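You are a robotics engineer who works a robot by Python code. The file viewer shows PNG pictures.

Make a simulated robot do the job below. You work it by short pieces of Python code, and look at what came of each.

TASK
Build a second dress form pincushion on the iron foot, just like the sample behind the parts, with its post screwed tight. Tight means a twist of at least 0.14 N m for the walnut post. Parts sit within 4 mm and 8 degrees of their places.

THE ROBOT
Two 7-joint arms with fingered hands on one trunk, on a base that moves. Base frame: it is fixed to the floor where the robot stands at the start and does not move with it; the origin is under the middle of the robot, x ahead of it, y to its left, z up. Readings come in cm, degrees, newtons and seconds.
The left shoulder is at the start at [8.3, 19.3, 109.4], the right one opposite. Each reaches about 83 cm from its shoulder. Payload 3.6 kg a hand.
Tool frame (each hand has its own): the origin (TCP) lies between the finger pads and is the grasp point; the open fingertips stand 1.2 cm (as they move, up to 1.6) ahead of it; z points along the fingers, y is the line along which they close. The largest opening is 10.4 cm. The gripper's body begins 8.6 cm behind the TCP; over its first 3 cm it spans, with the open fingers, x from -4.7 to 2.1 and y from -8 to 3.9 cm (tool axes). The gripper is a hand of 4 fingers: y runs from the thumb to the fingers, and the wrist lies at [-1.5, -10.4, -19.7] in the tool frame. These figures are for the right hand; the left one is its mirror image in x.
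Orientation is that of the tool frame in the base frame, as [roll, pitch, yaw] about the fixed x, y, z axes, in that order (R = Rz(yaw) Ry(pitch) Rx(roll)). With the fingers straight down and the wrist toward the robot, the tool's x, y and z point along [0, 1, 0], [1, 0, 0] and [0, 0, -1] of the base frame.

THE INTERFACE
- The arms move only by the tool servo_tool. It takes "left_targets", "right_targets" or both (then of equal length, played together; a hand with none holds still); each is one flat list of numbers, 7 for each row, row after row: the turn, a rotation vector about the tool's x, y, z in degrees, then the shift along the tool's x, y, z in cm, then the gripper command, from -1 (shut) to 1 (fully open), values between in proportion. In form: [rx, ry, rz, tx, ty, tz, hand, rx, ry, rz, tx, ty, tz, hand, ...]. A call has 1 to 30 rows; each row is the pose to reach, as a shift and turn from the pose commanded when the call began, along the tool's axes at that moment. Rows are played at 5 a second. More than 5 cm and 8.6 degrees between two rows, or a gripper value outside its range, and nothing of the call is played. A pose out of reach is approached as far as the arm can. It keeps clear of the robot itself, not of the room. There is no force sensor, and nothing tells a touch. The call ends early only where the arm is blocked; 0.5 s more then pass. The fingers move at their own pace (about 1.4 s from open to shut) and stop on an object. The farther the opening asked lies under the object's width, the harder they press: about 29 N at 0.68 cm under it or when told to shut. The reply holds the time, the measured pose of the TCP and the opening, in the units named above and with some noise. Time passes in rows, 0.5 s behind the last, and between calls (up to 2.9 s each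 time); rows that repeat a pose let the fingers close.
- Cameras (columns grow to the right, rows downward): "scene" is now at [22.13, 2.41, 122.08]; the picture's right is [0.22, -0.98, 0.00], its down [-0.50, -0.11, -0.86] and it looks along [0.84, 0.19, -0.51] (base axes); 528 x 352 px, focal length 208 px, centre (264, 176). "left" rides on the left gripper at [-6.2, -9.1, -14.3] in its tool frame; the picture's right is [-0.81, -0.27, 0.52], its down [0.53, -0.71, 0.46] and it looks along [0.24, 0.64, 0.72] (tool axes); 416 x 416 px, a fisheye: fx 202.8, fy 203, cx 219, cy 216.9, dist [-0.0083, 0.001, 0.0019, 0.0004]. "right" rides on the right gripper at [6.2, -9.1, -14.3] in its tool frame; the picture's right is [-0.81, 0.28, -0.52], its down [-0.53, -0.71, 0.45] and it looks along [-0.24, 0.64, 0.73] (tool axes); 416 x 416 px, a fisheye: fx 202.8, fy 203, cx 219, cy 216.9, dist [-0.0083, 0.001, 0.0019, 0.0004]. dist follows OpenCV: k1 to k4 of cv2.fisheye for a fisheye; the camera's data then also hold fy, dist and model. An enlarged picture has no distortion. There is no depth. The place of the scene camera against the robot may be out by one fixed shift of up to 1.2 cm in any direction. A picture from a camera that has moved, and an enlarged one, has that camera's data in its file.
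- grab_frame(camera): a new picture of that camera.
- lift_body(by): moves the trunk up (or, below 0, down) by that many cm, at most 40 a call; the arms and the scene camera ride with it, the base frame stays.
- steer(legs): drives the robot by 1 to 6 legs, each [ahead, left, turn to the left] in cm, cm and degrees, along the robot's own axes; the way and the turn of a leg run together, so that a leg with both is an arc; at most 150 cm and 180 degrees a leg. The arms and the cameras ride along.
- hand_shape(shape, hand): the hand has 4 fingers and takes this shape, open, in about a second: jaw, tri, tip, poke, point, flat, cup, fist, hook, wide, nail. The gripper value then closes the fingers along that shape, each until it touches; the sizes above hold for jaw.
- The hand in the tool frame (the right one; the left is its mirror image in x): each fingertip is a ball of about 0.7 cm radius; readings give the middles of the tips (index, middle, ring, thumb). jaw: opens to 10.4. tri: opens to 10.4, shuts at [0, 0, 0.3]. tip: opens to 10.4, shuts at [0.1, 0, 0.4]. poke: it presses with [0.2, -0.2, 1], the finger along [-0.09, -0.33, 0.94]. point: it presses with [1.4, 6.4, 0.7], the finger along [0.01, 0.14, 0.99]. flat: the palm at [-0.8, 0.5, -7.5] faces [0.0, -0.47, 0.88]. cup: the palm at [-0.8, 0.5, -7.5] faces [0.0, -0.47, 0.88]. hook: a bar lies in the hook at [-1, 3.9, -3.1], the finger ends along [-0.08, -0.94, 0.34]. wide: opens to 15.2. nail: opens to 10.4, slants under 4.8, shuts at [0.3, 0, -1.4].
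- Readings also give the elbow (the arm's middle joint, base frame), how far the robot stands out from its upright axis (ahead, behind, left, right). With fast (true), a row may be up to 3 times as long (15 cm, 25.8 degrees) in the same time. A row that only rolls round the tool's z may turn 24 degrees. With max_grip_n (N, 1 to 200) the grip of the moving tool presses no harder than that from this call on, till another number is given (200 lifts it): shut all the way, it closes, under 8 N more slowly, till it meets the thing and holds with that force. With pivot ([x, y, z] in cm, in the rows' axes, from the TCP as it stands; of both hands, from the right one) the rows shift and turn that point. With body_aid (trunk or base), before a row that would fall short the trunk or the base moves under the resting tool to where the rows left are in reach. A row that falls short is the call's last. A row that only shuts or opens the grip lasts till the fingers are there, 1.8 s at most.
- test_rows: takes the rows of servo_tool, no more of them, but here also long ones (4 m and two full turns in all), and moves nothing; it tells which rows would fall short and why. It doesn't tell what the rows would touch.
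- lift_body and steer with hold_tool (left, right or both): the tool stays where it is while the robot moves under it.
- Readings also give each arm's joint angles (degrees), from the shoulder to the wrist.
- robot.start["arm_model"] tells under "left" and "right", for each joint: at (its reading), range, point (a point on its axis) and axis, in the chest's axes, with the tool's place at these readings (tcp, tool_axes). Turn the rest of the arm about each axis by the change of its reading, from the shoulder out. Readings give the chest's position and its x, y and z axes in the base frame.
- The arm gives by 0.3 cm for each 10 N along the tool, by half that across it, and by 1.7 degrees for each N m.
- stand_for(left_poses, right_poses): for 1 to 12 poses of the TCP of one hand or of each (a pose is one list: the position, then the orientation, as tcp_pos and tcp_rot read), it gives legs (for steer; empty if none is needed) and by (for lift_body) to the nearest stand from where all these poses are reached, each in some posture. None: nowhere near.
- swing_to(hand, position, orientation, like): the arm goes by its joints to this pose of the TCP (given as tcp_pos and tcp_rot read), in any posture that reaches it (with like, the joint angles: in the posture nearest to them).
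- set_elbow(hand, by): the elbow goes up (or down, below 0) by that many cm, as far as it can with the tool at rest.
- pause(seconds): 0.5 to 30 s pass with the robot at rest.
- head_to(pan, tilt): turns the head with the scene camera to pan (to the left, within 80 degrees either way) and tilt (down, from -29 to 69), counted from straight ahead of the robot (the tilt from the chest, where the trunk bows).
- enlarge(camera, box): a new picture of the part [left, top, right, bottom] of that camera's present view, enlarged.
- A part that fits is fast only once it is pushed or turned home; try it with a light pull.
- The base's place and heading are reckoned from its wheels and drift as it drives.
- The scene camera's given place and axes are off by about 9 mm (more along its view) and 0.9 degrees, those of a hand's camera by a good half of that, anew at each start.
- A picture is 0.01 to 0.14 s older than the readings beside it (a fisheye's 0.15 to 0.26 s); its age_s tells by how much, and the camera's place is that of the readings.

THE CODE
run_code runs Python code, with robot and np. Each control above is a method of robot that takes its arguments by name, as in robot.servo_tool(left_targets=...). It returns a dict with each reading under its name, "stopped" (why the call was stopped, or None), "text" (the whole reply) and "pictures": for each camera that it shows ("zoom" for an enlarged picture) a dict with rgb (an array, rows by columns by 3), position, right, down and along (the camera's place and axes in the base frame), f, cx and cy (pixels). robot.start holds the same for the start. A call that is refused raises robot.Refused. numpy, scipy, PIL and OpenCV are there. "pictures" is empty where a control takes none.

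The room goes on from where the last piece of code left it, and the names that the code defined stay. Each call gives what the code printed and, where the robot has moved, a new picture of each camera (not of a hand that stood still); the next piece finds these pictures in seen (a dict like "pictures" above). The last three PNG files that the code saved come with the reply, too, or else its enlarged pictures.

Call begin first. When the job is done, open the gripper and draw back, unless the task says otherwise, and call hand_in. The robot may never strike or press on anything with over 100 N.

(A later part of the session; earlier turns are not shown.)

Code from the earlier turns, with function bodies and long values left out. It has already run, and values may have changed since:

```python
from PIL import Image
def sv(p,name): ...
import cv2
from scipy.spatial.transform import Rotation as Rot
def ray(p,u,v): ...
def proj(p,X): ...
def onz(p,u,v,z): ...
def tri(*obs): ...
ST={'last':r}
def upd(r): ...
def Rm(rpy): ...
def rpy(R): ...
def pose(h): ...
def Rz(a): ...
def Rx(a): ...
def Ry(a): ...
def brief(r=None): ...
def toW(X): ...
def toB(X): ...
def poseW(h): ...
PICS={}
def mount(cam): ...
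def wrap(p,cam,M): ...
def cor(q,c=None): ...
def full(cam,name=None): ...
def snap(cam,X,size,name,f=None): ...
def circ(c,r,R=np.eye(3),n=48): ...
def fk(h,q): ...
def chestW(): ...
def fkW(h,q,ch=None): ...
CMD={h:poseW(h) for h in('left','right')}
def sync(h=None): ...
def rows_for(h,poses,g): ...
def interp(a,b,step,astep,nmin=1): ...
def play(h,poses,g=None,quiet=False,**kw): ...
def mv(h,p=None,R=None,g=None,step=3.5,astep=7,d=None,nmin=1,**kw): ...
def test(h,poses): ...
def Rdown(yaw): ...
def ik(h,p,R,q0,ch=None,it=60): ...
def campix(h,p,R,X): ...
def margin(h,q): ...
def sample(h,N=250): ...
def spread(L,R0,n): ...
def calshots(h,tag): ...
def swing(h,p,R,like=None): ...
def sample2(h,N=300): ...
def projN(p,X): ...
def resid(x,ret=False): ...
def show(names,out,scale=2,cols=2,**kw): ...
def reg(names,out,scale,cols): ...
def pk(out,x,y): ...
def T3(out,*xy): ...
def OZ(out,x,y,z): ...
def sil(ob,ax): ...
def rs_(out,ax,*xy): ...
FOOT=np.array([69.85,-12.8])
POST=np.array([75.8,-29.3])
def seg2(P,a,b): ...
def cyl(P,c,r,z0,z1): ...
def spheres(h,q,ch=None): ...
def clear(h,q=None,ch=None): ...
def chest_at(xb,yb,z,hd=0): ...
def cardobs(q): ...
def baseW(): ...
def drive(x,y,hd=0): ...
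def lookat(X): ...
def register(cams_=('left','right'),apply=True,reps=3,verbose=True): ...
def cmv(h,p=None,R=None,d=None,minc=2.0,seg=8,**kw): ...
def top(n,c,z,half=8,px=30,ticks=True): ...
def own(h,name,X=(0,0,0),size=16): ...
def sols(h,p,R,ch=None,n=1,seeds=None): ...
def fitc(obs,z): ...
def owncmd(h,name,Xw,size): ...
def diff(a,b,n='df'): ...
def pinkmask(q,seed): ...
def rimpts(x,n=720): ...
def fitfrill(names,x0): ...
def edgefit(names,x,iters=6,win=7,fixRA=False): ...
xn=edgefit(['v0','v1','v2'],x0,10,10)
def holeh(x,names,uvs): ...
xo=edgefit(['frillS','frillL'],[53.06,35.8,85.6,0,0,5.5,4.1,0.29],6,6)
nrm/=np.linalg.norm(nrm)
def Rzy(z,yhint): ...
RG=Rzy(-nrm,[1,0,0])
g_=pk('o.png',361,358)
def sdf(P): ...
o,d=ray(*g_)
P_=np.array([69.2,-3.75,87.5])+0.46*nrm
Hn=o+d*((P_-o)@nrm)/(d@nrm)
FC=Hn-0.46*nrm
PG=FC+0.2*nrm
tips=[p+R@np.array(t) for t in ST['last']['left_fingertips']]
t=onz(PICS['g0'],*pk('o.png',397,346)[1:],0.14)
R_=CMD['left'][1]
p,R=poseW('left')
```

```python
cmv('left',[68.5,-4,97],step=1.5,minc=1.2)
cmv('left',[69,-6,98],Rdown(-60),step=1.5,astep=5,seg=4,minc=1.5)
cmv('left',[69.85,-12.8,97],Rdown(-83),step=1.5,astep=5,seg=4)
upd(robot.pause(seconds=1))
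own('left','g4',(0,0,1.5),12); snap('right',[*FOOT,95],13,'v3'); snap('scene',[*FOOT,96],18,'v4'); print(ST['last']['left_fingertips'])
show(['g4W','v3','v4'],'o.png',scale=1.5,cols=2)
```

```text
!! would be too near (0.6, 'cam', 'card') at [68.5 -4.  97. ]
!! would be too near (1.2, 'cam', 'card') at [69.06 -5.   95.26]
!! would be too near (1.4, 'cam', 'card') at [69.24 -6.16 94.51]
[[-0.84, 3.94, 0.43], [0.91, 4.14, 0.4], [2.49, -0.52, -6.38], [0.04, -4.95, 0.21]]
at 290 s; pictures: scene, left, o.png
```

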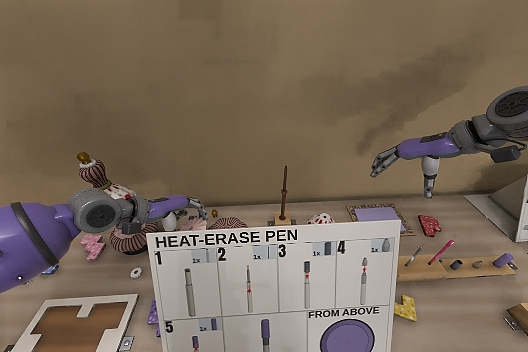

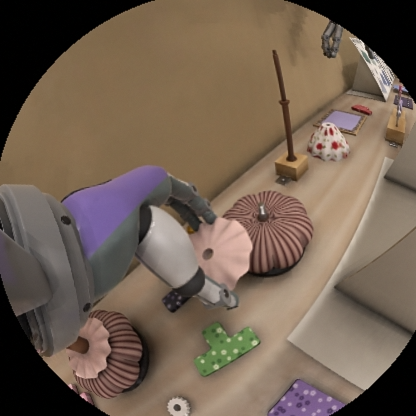

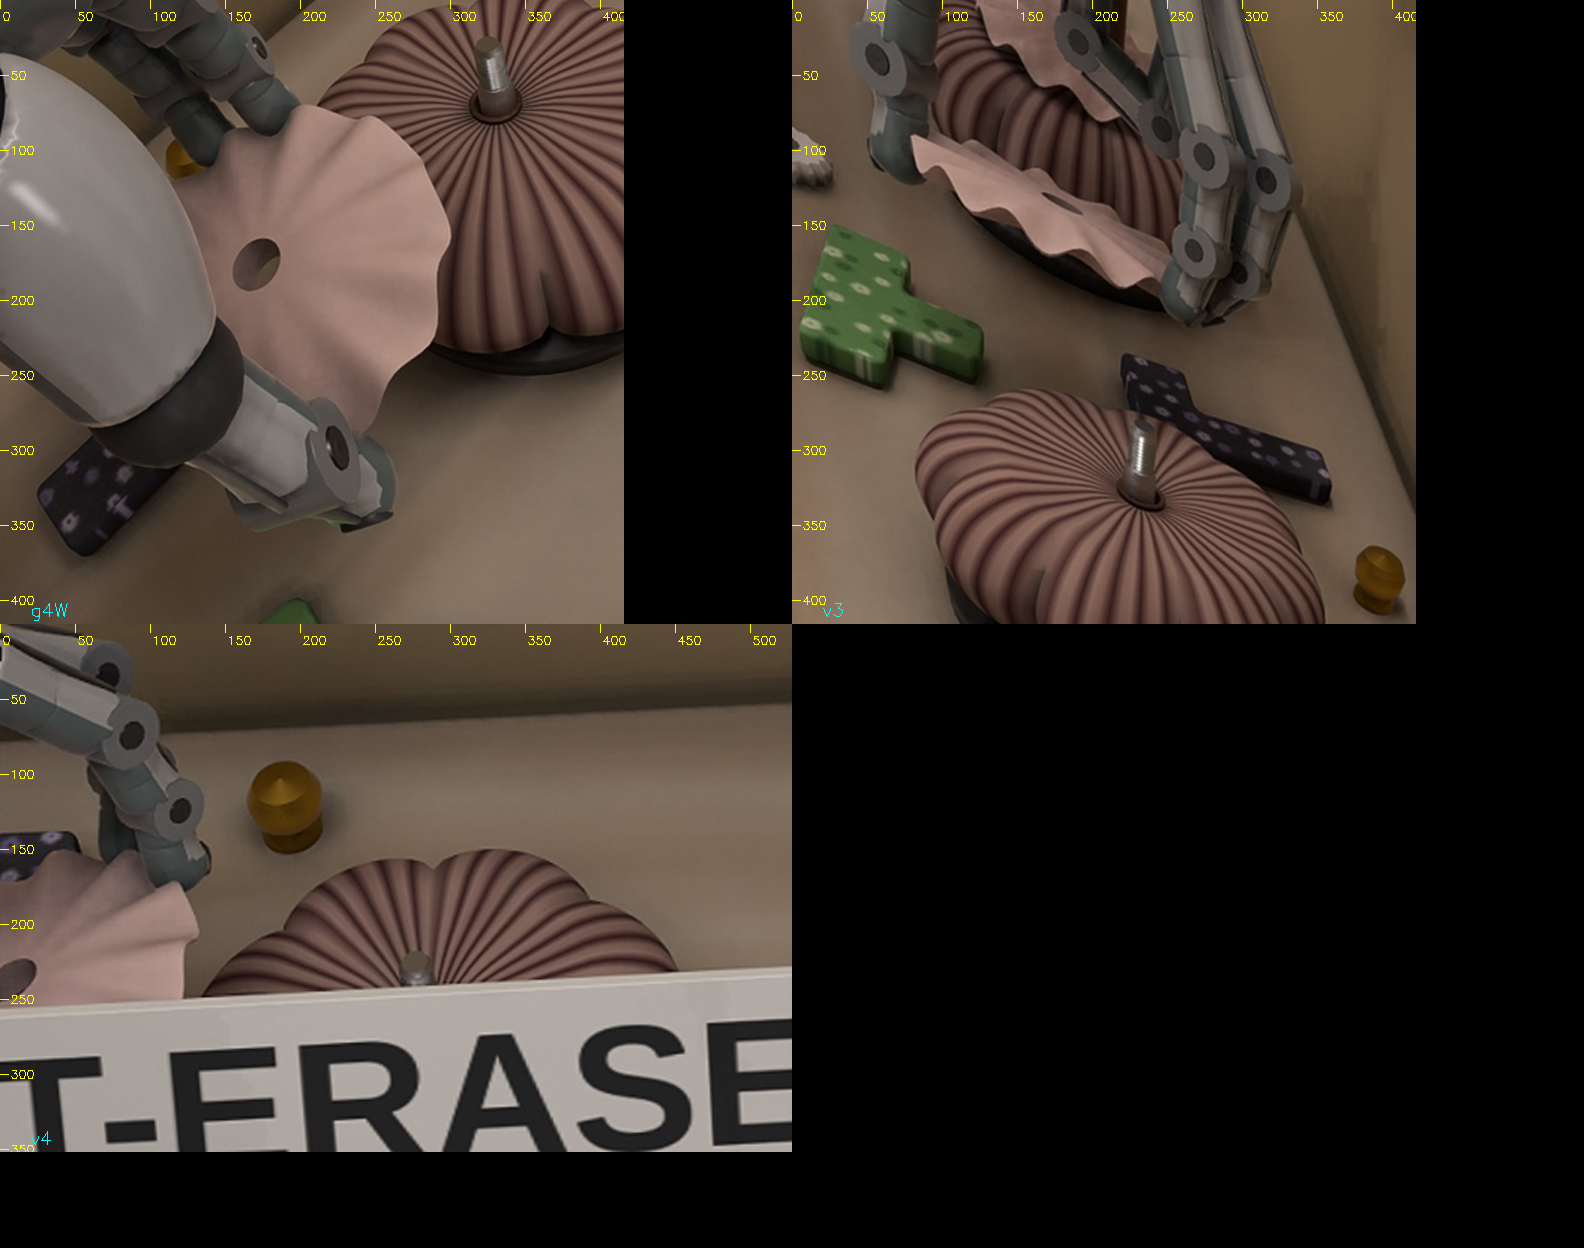

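```python
_cmv=cmv
def cmv(*a,**k):
    if not _cmv(*a,**k): raise RuntimeError('move stopped')
def pathclear(h,wps,q=None,start=None):
    q=np.array(ST['last'][h+'_joint angles']) if q is None else q; cur=start or CMD[h]; cs_=[]
    for w in wps:
        w=(np.array(w[0],float),w[1])
        for pp,RR in interp(cur,w,3,10):
            q,e=ik(h,pp,RR,q,it=20); cs_.append(clear(h,q)+(round(margin(h,q)) if e<3e-3 else -1,))
        cur=w
    return min(cs_),min(c[3] for c in cs_)
p,R=CMD['left']; print(p,rpy(R),clear('left'))
for w1 in [([70.5,-4,96],Rz(-25)@R),([71,-5,97],Rz(-30)@R),([71,-4,97],Rdown(-75)@Ry(-10)),([72,-5,96],Rdown(-70)),([70,-3,96],Rdown(-80))]:
    print(w1[0],pathclear('left',[w1,([70.5,-8,98],Rdown(-83)),([69.85,-12.8,97],Rdown(-83))]))
```

```text
[69.09 -4.5  93.89] [172.79  17.3   58.84] (1.7, 'cam', 'card')
[70.5, -4, 96] ((-1.9, 'wrist', 'sample', 56), 48)
[71, -5, 97] ((-2.0, 'wrist', 'sample', 54), 49)
[71, -4, 97] ((-0.4, 'fore', 'sample', 45), 45)
[72, -5, 96] ((2.0, 'fore', 'sample', 57), 46)
[70, -3, 96] ((0.6, 'wrist', 'sample', 57), 45)
at 290 s; pictures: none, as the robot has not moved
```

```python
res=[]
for X_ in(70.5,72):
  for Y_ in(-6,-8):
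    for yaw in(-50,-65):
      for tl in(0,10):
        w1=([X_,Y_,96.5],Rx(-tl)@Rdown(yaw)); c=pathclear('left',[w1,([69.85,-12.8,97.5],Rdown(-83))]); res.append((c[0][0],X_,Y_,yaw,tl,c))
for r_ in sorted(res,reverse=True)[:5]: print(r_)
```

```text
(2.2, 72, -8, -65, 10, ((2.2, 'cam', 'card', 46), 46))
(2.1, 72, -6, -65, 0, ((2.1, 'cam', 'card', 45), 45))
(2.0, 72, -6, -50, 10, ((2.0, 'cam', 'card', 45), 45))
(2.0, 70.5, -8, -65, 10, ((2.0, 'cam', 'card', 45), 45))
(1.9, 70.5, -6, -65, 0, ((1.9, 'cam', 'card', 45), 45))
at 290 s; pictures: none, as the robot has not moved
```

```python
cmv('left',[72,-8,96.5],Rx(-10)@Rdown(-65),step=1.5,astep=5,seg=4,minc=1.5)
cmv('left',[69.85,-12.8,97],Rdown(-83),step=1.5,astep=5,seg=4)
upd(robot.pause(seconds=1))
own('left','g4',(0,0,1.5),12); snap('right',[*FOOT,95],13,'v3'); snap('scene',[*FOOT,96],18,'v4'); print(ST['last']['left_fingertips'])
show(['g4W','v3','v4'],'o.png',scale=1.5,cols=2)
```

```text
left at [72.03 -7.96 96.69] [170.7    4.5   24.42] err [0.03 0.04 0.19] [-0.32  0.17 -0.23] w 7.4 q [71.3, 46.0, -66.1, 86.3, 99.4, -51.1, -39.7] clear (2.2, 'fore', 'sample')
left at [ 69.84 -12.79  97.16] [180.     0.1    7.42] err [-0.01  0.01  0.16] [-0.01  0.1   0.42] w 7.4 q [77.7, 37.5, -70.9, 86.6, 93.8, -62.4, -43.4] clear (3.8, 'cam', 'card')
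[[-0.84, 3.94, 0.43], [0.91, 4.14, 0.4], [2.49, -0.52, -6.38], [-0.04, -4.84, 0.33]]
at 296 s; pictures: scene, left, o.png
```

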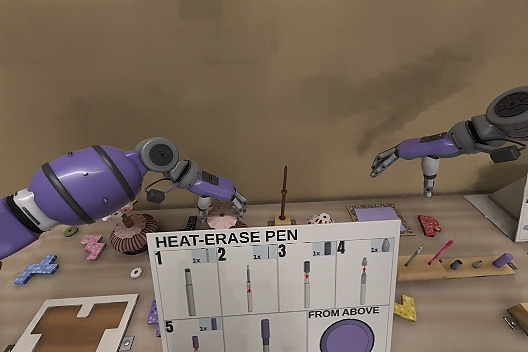

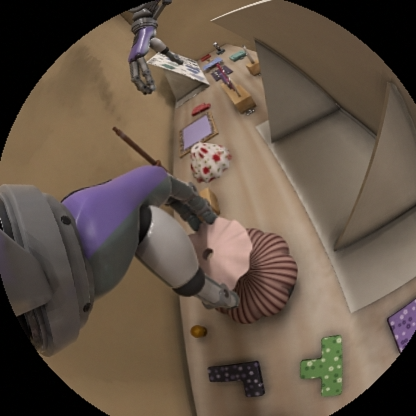

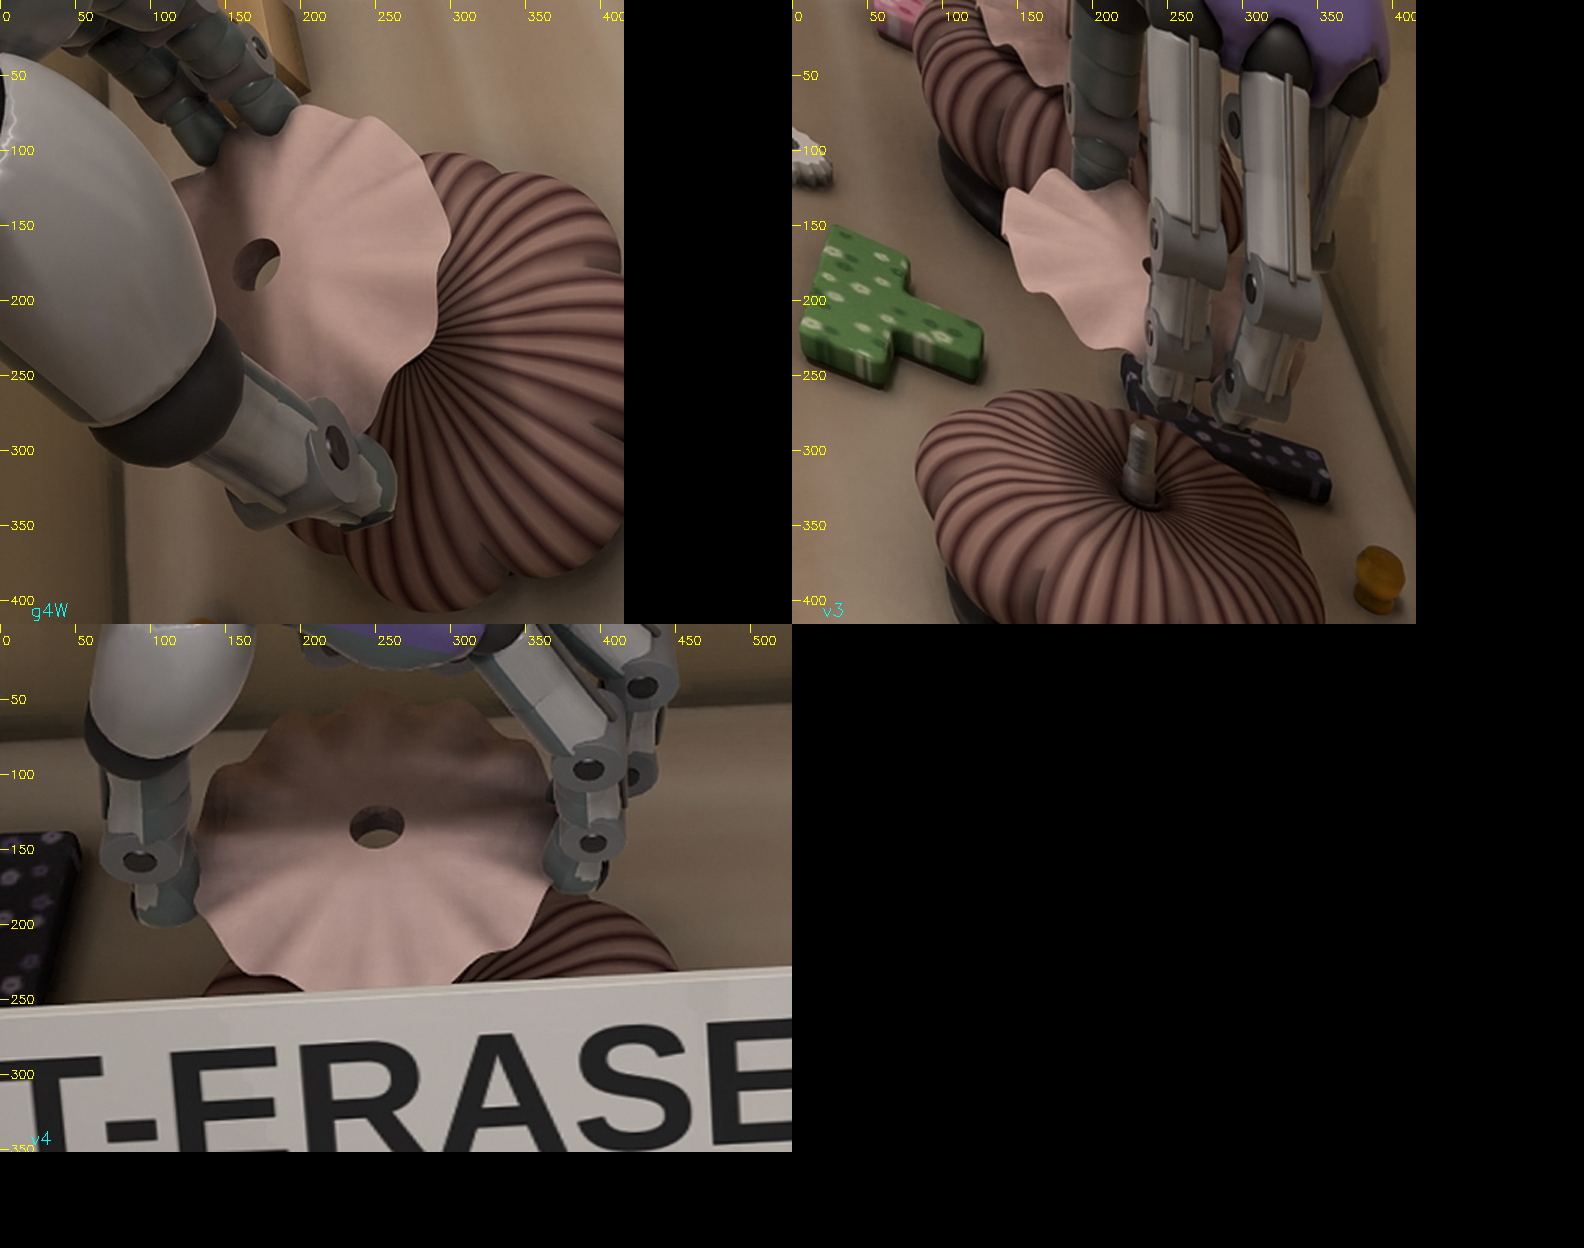

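```python
stud=tri((PICS['v4'],416.5/1.5,(963.5-624)/1.5),pk('o.png',1143,430)); print('stud',stud)
hs=pk('o.png',377,827)
print('hole own+scene',tri(hs,pk('o.png',256,265)))
for z in(97.2,97.4,97.6):
    H_=onz(*hs,z); C=np.array([proj(PICS['v3'],X) for X in circ(H_,0.6)])*1.5; k=C[:,0].argmin(); print(z,H_,C[k]+[792,0])
x=edgefit(['v3','v4','g4W'],[70,-12.3,96.9,0,0,7,4.08,0.29],10,10,True)
show(['g4W','v3','v4'],'o2.png',scale=1.25,cols=3,curves=[rimpts(x)[0]])
```

```text
stud (array([ 69.94, -12.82,  92.99]), array([0.08, 0.08]))
hole own+scene (array([ 70.13, -12.49,  97.62]), array([0.11, 0.11]))
97.2 [ 70.62 -12.42  97.2 ] [1158.63  285.14]
97.4 [ 70.45 -12.46  97.4 ] [1153.47  276.75]
97.6 [ 70.28 -12.5   97.6 ] [1148.24  268.25]
[ 70.55 -12.24  97.21   4.65  -2.69   6.42   4.1    0.29 -11.55  -1.61
   6.1    6.34  13.75 -10.51] med 0.7170011440883822
at 296 s; pictures: o2.png
```

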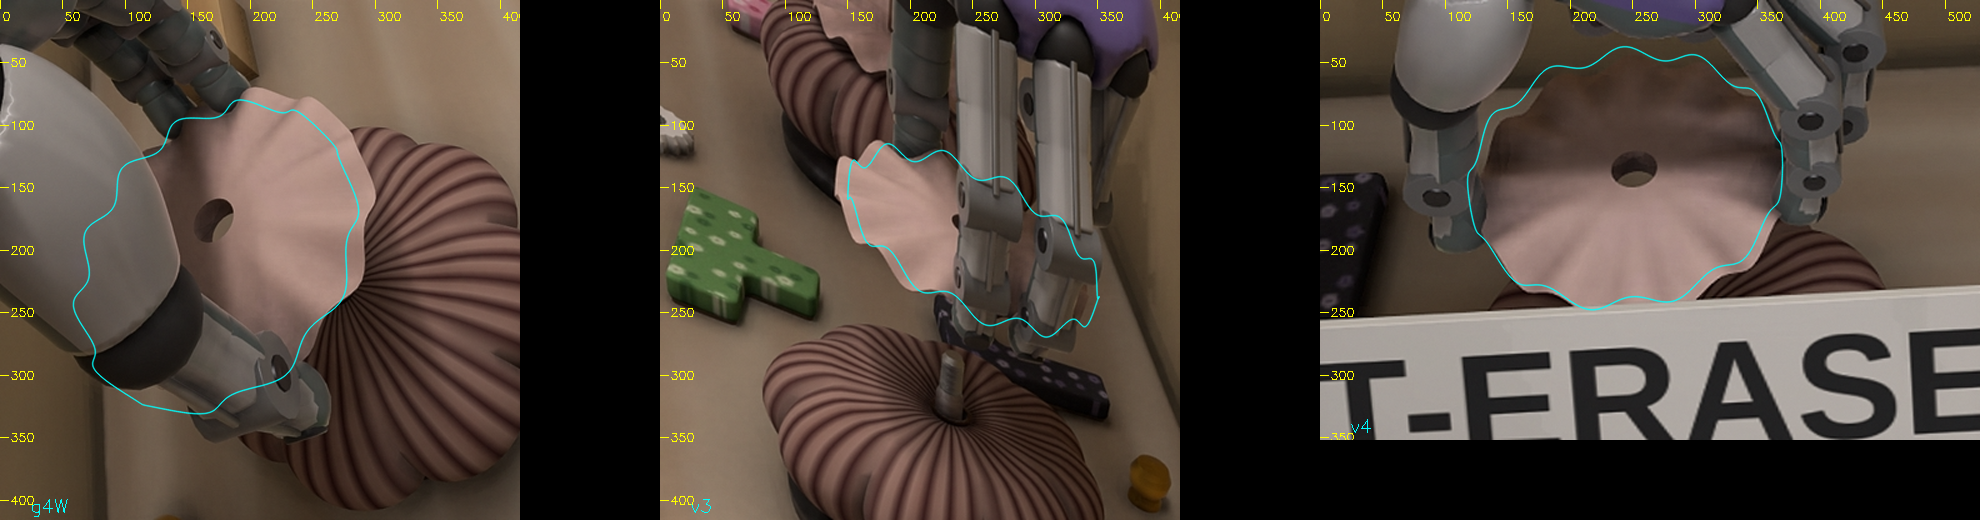

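```python
mv('left',R=Rx(-3)@CMD['left'][1],d=[-0.23,-0.34,-1.5],step=1)
mv('left',d=[0,0,-1.5],step=0.6); own('left','g4',(0,0,1),10); snap('right',[*FOOT,93],11,'v2'); snap('scene',[*FOOT,94],16,'v4')
show(['g4','v2','v4'],'o.png',scale=1.25,cols=3,curves=[]); print(clear('left'))
```

```text
left at [ 69.64 -13.08  95.69] [176.9    0.8    7.02] err [0.02 0.06 0.19] [-0.17  0.42  0.03] w 7.4 q [75.6, 37.8, -71.2, 85.4, 96.6, -59.1, -47.2]
left at [ 69.76 -13.03  94.19] [177.1    0.5    7.12] err [0.14 0.11 0.19] [0.06 0.14 0.13] w 7.4 q [74.2, 37.3, -71.3, 83.9, 96.2, -58.2, -48.8]
(3.9, 'cam', 'card')
at 298 s; pictures: scene, left, o.png
```

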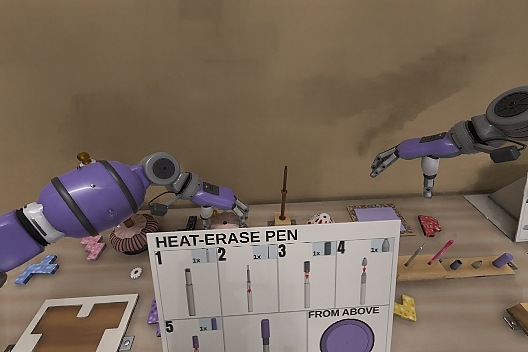

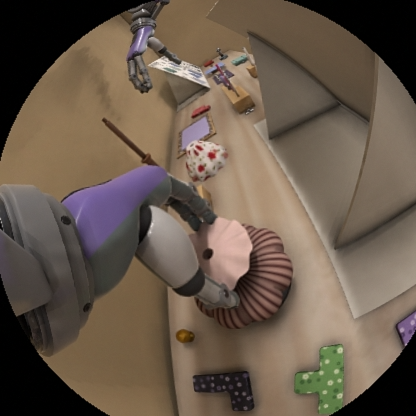

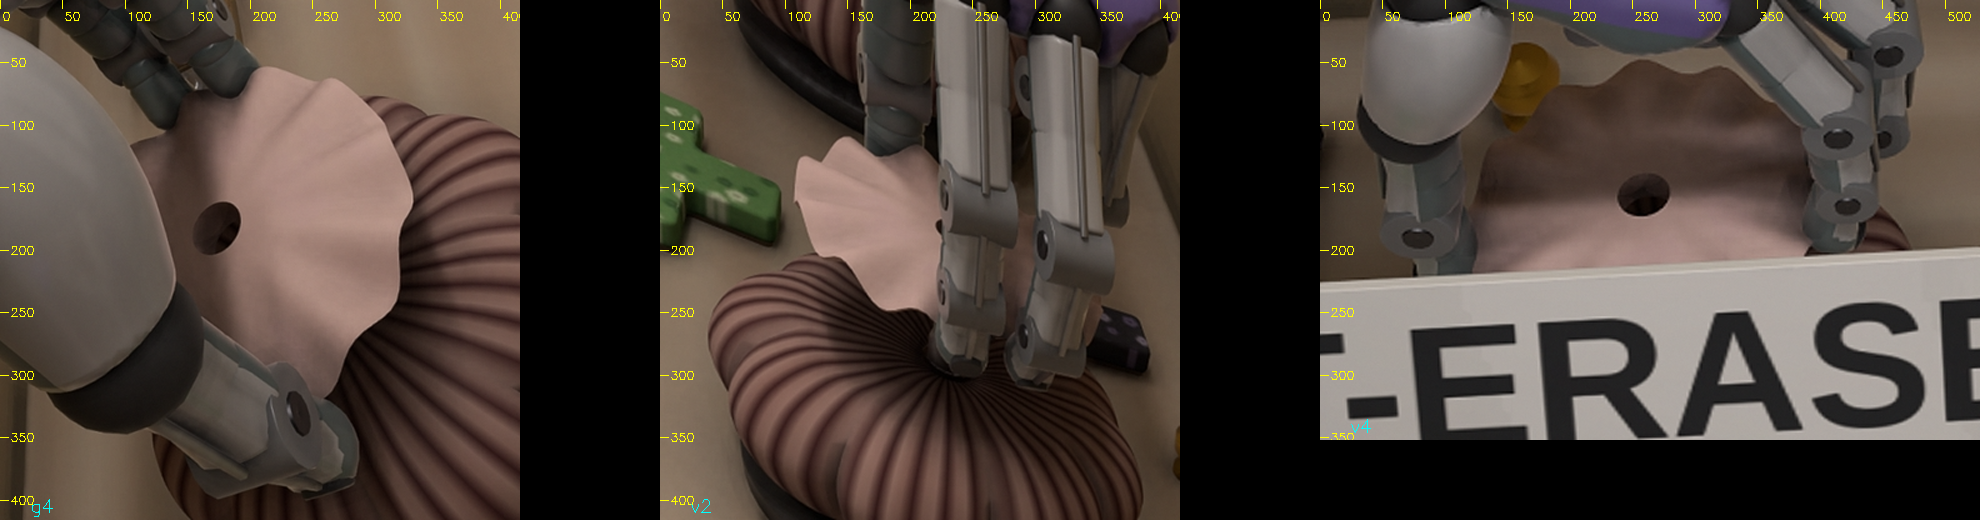

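```python
hs=pk('o.png',1643,194); print(onz(*hs,94.77))
mv('left',d=[0,0,-1.6],step=0.25); own('left','g5',(0,0,1),10); snap('scene',[*FOOT,94],16,'v4'); diff('g4','g5')
show(['g5','df','v4'],'o.png',scale=1.25,cols=3); print(clear('left'))
```

```text
[ 70.06 -12.8   94.77]
left at [ 69.6  -13.14  92.56] [177.1    0.5    7.12] err [-0.02 -0.    0.16] [0.06 0.14 0.13] w 7.4 q [72.6, 36.4, -71.4, 82.2, 95.8, -57.1, -50.5]
(4.5, 'cam', 'card')
at 299 s; pictures: scene, left, o.png
```

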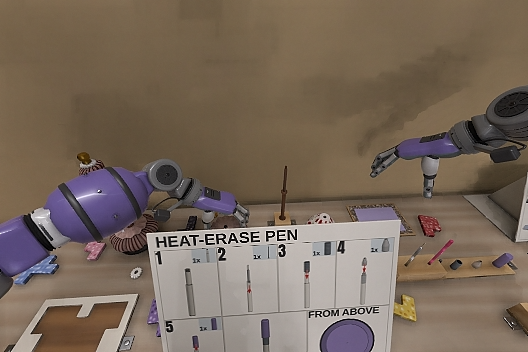

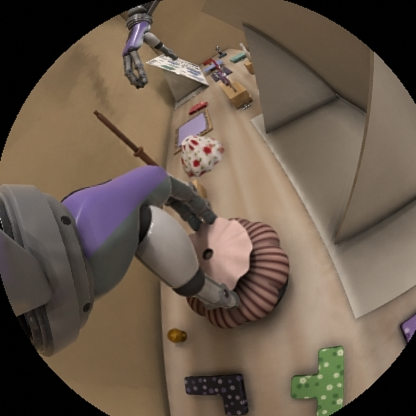

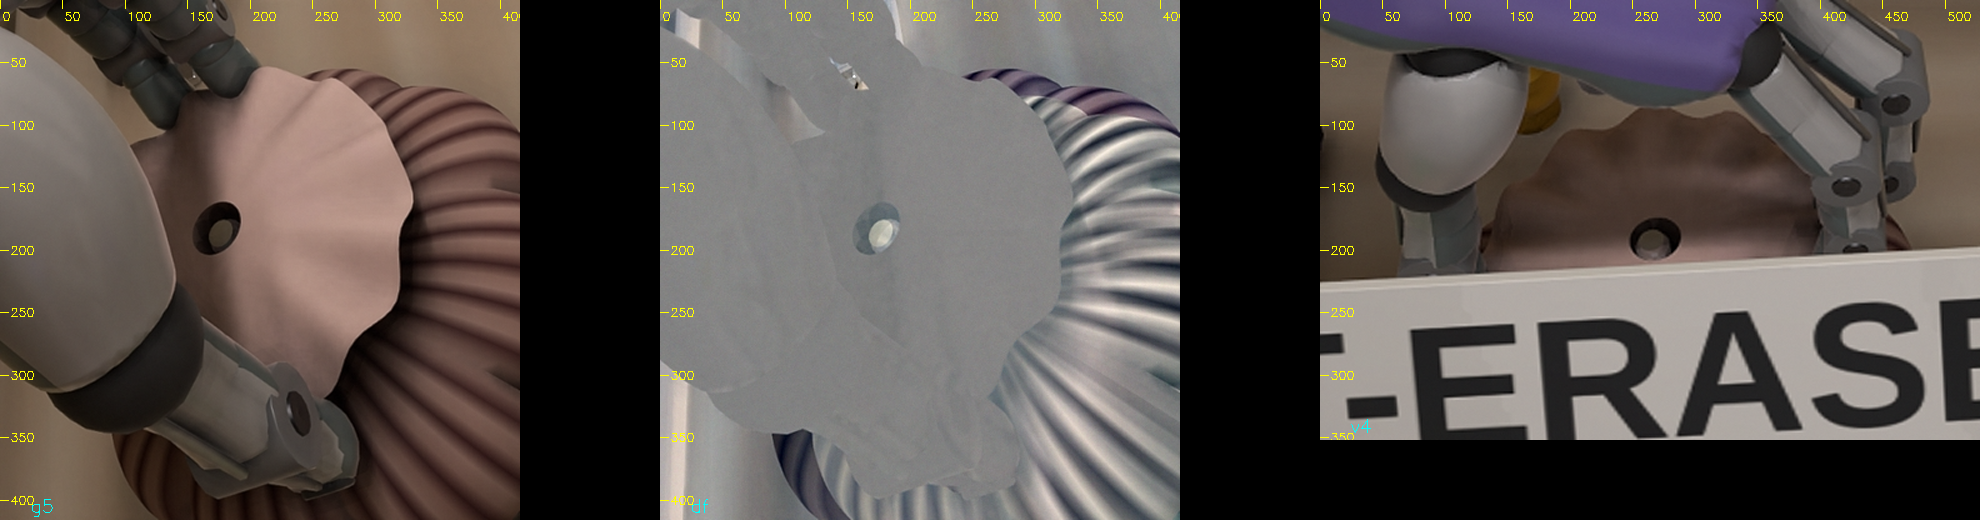

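```python
mv('left',d=[0,0,-1.15],step=0.25); own('left','g6',(0,0,1),10); print(ST['last']['left_fingertips'])
mv('left',g=0.9,nmin=3)
cmv('left',d=[0,0,6],step=2); cmv('left',[69.5,-12,106],Rdown(-85))
snap('right',[*FOOT,91],11,'a'); snap('left',[*FOOT,91],14,'b'); diff('g5','g6')
show(['g6','a','b'],'o.png',scale=1.25,cols=3,marks=[[*FOOT,93]])
x=edgefit(['a','b'],[69.9,-12.8,91.2,0,0,7,4.08,0.29],10,10,True)
show(['a','b'],'o2.png',scale=1.25,cols=3,curves=[rimpts(x)[0]])
```

```text
left at [ 69.62 -13.22  91.71] [177.2    0.6    7.32] err [-0.   -0.08  0.46] [0.15 0.25 0.33] w 7.42 q [71.9, 35.8, -71.6, 81.1, 95.3, -56.6, -51.1]
[[-0.99, 3.81, 0.47], [0.89, 4.15, 0.31], [2.49, -0.52, -6.38], [-0.02, -4.93, 0.33]]
left at [ 69.62 -13.08  91.48] [177.     0.6    7.12] err [-0.    0.06  0.23] [-0.05  0.23  0.13] w 10.09 q [71.5, 35.8, -71.5, 81.0, 95.5, -56.4, -51.6]
left at [ 69.66 -13.2   97.44] [177.     0.5    7.12] err [ 0.04 -0.06  0.19] [-0.04  0.13  0.13] w 9.72 q [77.2, 38.5, -70.9, 86.9, 96.9, -60.3, -45.4] clear (3.4, 'cam', 'card')
left at [ 69.6  -11.79 106.32] [179.9    0.2    4.92] err [0.1  0.21 0.32] [-0.12  0.19 -0.08] w 9.72 q [85.9, 39.6, -67.5, 90.3, 99.5, -71.5, -40.2] clear (8.3, 'fore', 'sample')
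[ 69.94 -12.7   91.1    0.84  -0.48   6.49   4.1    0.29   1.79  -2.82
   0.3   -8.88] med 0.06810314474760959
at 306 s; pictures: scene, left, o.png, o2.png
```

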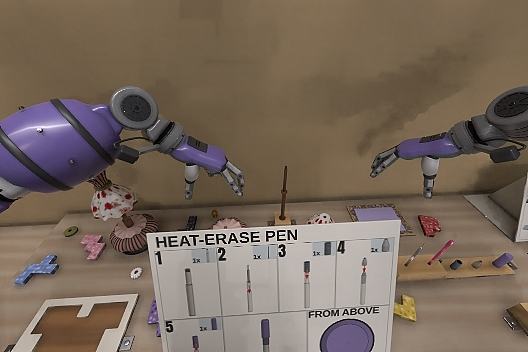

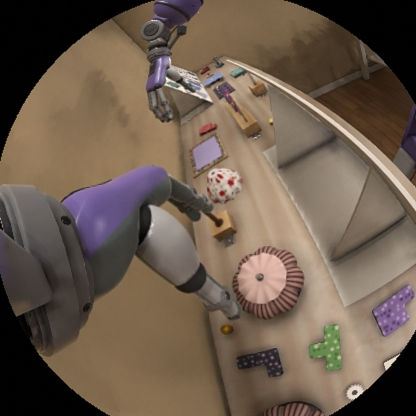

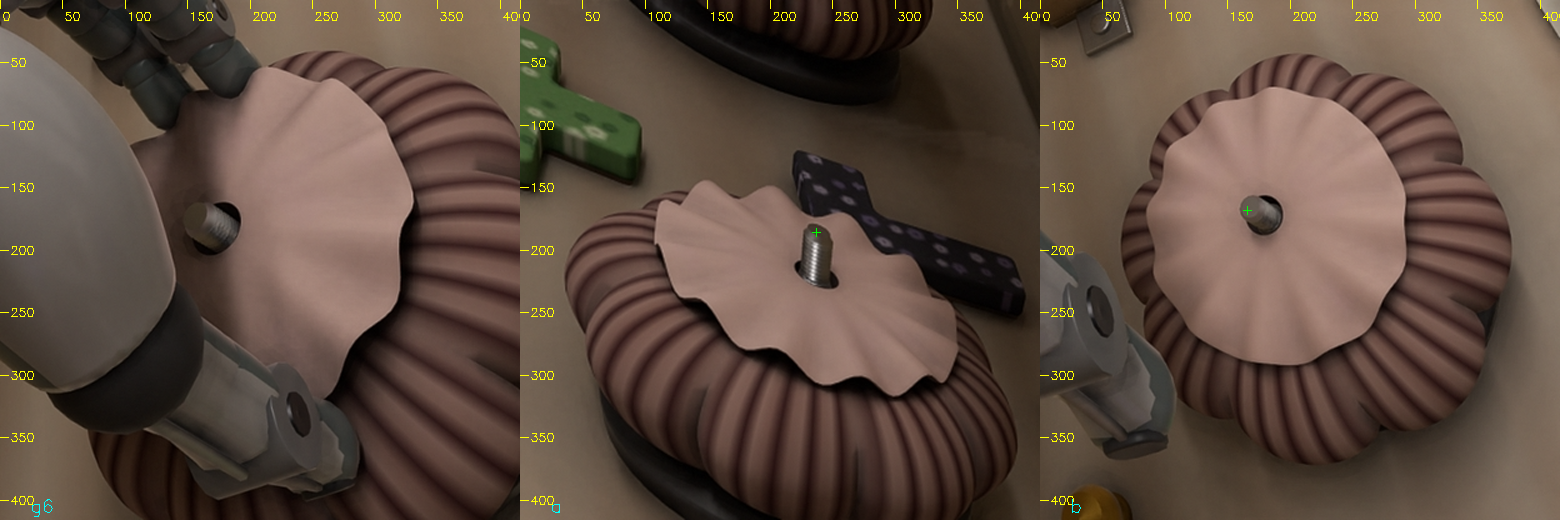

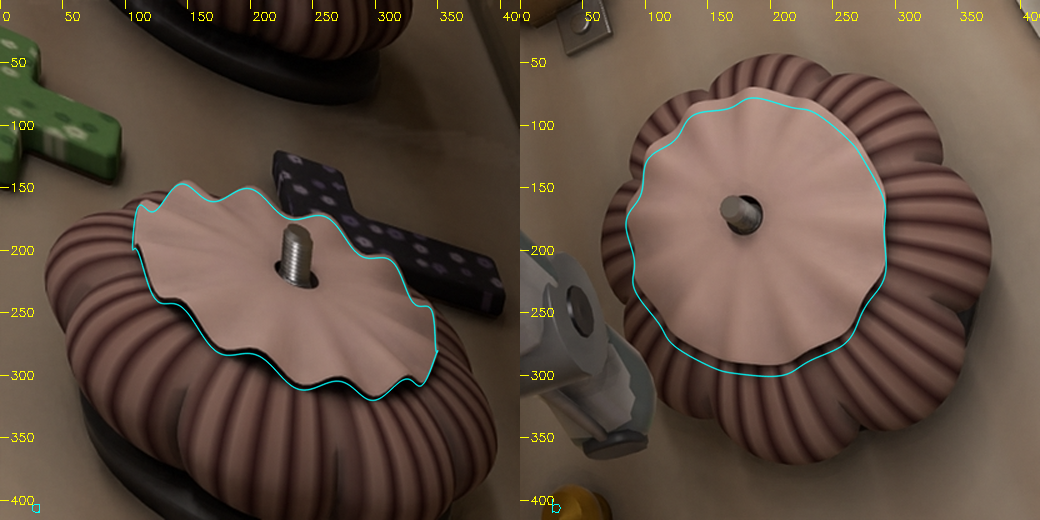

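```python
ims=[]
for i,n in enumerate(['v0','v1']):
    q=PICS[n]; Rr=rimpts(xn)[1]; off=xn[8+2*i:10+2*i]; c=xn[:3]+0.485*Rr[:,2]; u0,v0=(proj(q,c)+off).astype(int)-30
    im=cv2.resize(np.ascontiguousarray(q['rgb'][v0:v0+60,u0:u0+60]).astype('uint8'),None,fx=10,fy=10,interpolation=cv2.INTER_CUBIC); im=cv2.convertScaleAbs(im,alpha=1.5)
    for dep,col in((0,(0,255,0)),(0.72,(255,255,0)),(0.82,(0,255,255)),(0.97,(255,0,255))):
        P=(projN(q,circ(c-dep*Rr[:,2],0.6,Rr))+off-[u0,v0])*10; cv2.polylines(im,[np.round(P).astype(np.int32)],False,col,1,cv2.LINE_AA)
    ims.append(im)
Image.fromarray(np.hstack(ims)).save('o.png')
```

```text
at 306 s; pictures: o.png
```

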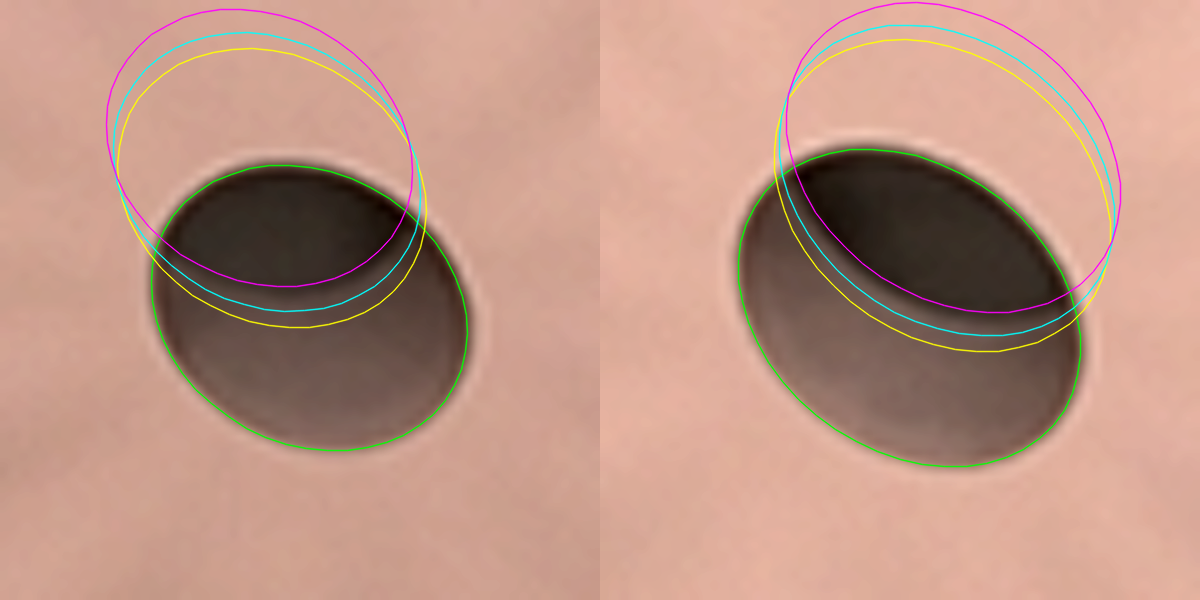

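```python
def polar(n,x,off):
    q=PICS[n]; Rr=rimpts(x)[1]; rs=np.linspace(0.7,3.95,66); a=np.radians(np.arange(720)/2+x[5]); r_,a_=np.meshgrid(rs,a,indexing='ij'); s=x[6]/4.08
    z=0.45*(4.08-r_)/3.48+0.29*(r_/4.08)**2*np.cos(12*(a_-np.radians(x[5])))
    P=x[:3]+s*np.stack([r_*np.cos(a_),r_*np.sin(a_),z],-1)@Rr.T; m=(projN(q,P)+off-.5).astype('float32')
    return rs,cv2.remap(np.ascontiguousarray(q['rgb']).astype('float32')[...,0].copy(),m[...,0],m[...,1],cv2.INTER_LINEAR)
xf=edgefit(['fr'],[52.6,35.8,85.45,0,0,5.5,4.08,0.29],10,14,True); xb=edgefit(['b'],[69.9,-12.9,91.1,0,0,6.5,4.08,0.29],10,10,True)
rows=[];rows2=[]
for n,x_,off in[('fr',xf,xf[8:10]),('frillL',xo,xo[10:12]),('frillS',xo,xo[8:10]),('b',xb,xb[8:10]),('a',x,x[8:10]),('v1',xn,xn[10:12]),('v0',xn,xn[8:10])]:
    rs,I=polar(n,x_,off); L=np.log(I); F=np.fft.rfft(L,axis=1)/360
    amp=np.sqrt((np.abs(F[:,10:15])**2).sum(1)); print(n,np.round(amp[4::6]/amp[45:60].mean(),2),round(amp[45:60].mean(),3))
    D=L-cv2.blur(np.hstack([L,L,L]),(61,1))[:,720:1440]; rows.append(cv2.resize(np.clip(128+D/amp[45:60].mean()*50,0,255).astype('uint8'),None,fx=2,fy=2))
Image.fromarray(np.vstack(rows)).save('o.png')
```

```text
[52.57 35.98 85.4  -0.2   0.21  5.98  4.1   0.29 -0.19 -0.1 ] med 0.04683233022028149
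[ 69.78 -12.94  91.26  -0.23   0.13   6.14   4.1    0.29   0.03   0.01] med 0.010980203114892279
fr [0.06 0.1  0.1  0.18 0.26 0.43 0.63 0.83 1.03 1.13 1.03] 0.068
frillL [0.05 0.09 0.13 0.17 0.25 0.43 0.62 0.83 1.02 1.11 1.07] 0.059
frillS [0.05 0.09 0.11 0.15 0.27 0.44 0.61 0.83 1.02 1.1  1.12] 0.061
b [0.08 0.15 0.16 0.23 0.32 0.48 0.65 0.84 1.01 1.1  1.09] 0.07
a [1.75 1.99 1.23 0.74 0.75 0.86 1.17 1.12 0.97 0.92 1.13] 0.079
v1 [0.06 0.13 0.19 0.24 0.34 0.49 0.65 0.83 1.   1.17 1.32] 0.161
v0 [0.06 0.12 0.19 0.26 0.34 0.49 0.66 0.83 1.   1.16 1.34] 0.157
at 306 s; pictures: o.png
```

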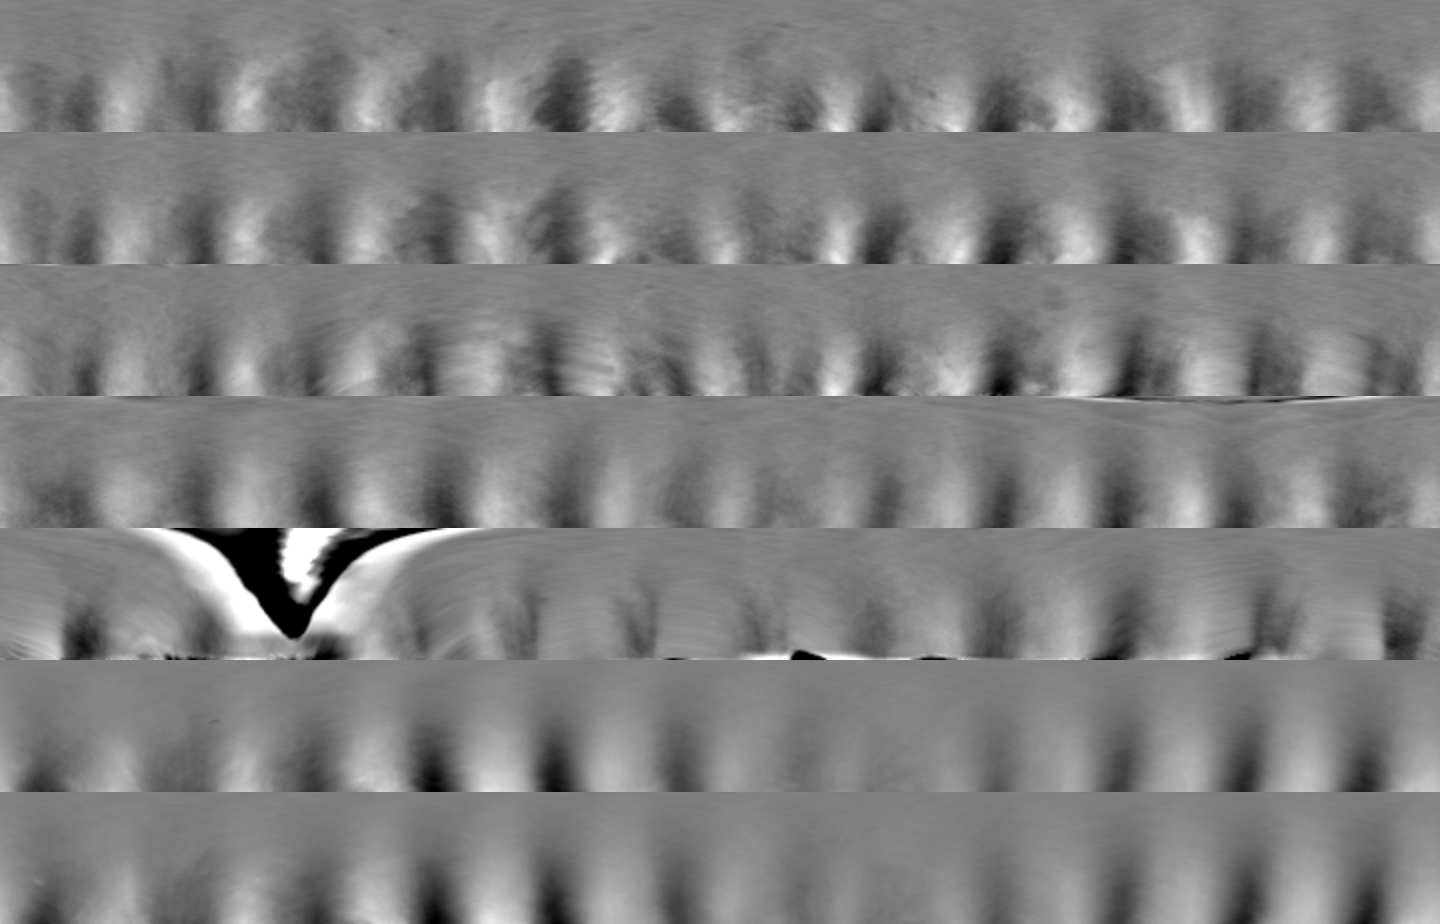

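```python
cmv('left',[71.5,-11.5,100],Rdown(-85),minc=3); snap('left',[*FOOT,91.3],9.5,'b2'); cmv('left',[69.5,-12,106],Rdown(-85))
def hp(n,c,z):
    im=top(n,c,z,4.4,70,False).astype('float32')[...,0]; L=np.log(im+3); return np.clip(128+(cv2.GaussianBlur(L,(0,0),1.6)-cv2.GaussianBlur(L,(0,0),7))*3500,0,255).astype('uint8')
Image.fromarray(np.vstack([np.hstack([hp('fr',xf[:2],85.6),hp('frillL',[53.06,35.8],85.7)]),np.hstack([hp('b2',xb[:2],91.45),hp('b',xb[:2],91.45)])])).save('o.png')
```

```text
left at [ 71.54 -11.42 100.32] [179.8    0.3    4.92] err [0.04 0.08 0.32] [-0.23  0.28 -0.08] w 9.72 q [81.9, 36.8, -69.9, 81.9, 98.7, -67.4, -48.4] clear (5.3, 'fore', 'sample')
left at [ 69.61 -11.86 106.3 ] [179.9    0.2    5.02] err [0.11 0.14 0.3 ] [-0.12  0.19  0.02] w 9.72 q [86.9, 39.8, -68.9, 90.3, 100.2, -70.7, -40.2] clear (8.3, 'fore', 'sample')
at 307 s; pictures: scene, o.png
```

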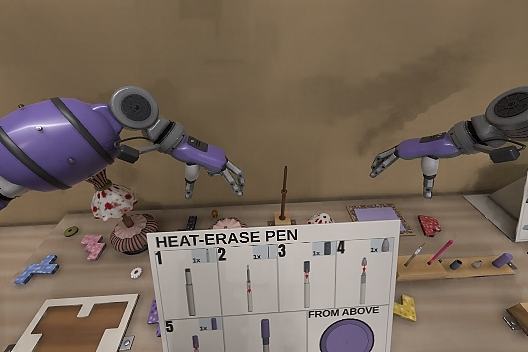

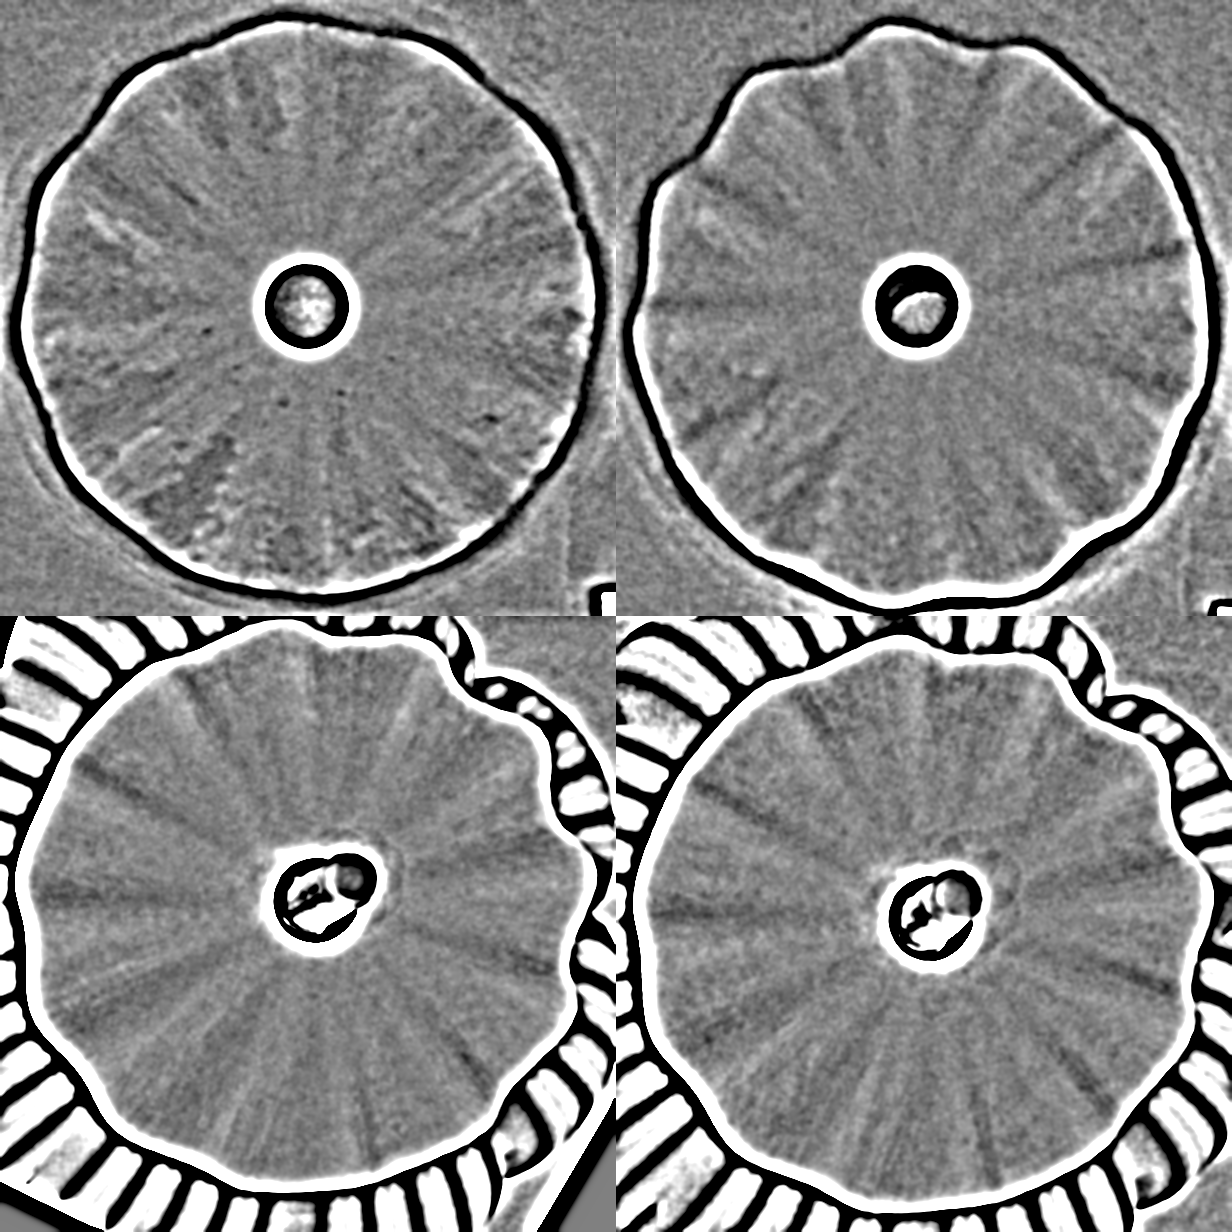

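```python
def resync(h,n=3):
    """average the readings over a few tiny moves and set the commanded pose by them"""
    E=[];A=[]
    for k in range(n):
        for s in(1,-1):
            mv(h,d=[0,0,0.3*s],quiet=True); p,R=poseW(h); E.append(p-CMD[h][0]); A.append(Rot.from_matrix(R@CMD[h][1].T).as_rotvec())
    CMD[h]=(CMD[h][0]+np.mean(E,0),Rot.from_rotvec(np.mean(A,0)).as_matrix()@CMD[h][1]); print('resync',np.mean(E,0),np.degrees(np.mean(A,0)),np.std(E,0))
cmv('left',[70,-14,117],Rdown(-70))
print(pathclear('left',[([75.8,-29.3,116],Rdown(30)),([75.8,-29.3,106],Rdown(30)),([69.85,-12.8,116],Rdown(30)),([69.85,-12.8,112],Rdown(30)),([69.85,-12.8,112],Rdown(-100))]))
cmv('left',[75.8,-29.3,116],Rdown(30),g=-0.2); resync('left'); mv('left',[75.8,-29.3,112],Rdown(30))
lookat([*POST,106]); snap('scene',[*POST,108],18,'a'); snap('right',[*POST,107],13,'b'); snap('left',[*POST,107],9,'c')
show('abc','o.png',scale=1.25,cols=3,marks=[[*POST,108.4]])
```

```text
left at [ 70.18 -13.86 117.34] [179.9    0.1   20.02] err [0.18 0.14 0.34] [-0.13  0.06  0.02] w 9.72 q [99.5, 38.3, -67.1, 94.2, 97.3, -74.3, -15.2] clear (10.2, 'hand', 'wall')
((2.3, 'hand', 'post', 17), 6)
left at [ 75.85 -29.22 116.07] [-179.6     0.    120.02] err [0.05 0.08 0.07] [-0.2   0.35  0.02] w 4.08 q [112.1, -6.4, -86.4, 64.5, 59.5, -101.4, 95.7] clear (5.0, 'hand', 'wall')
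resync [-0.03  0.09  0.23] [-0.29  0.3  -0.08] [0.05 0.05 0.09]
left at [ 76.04 -29.33 112.14] [179.7    0.1  119.82] err [ 0.24 -0.03  0.14] [ 0.06 -0.31 -0.18] w 4.08 q [108.7, -6.3, -90.2, 65.9, 57.7, -98.2, 98.7]
at 320 s; pictures: scene, left, o.png
```

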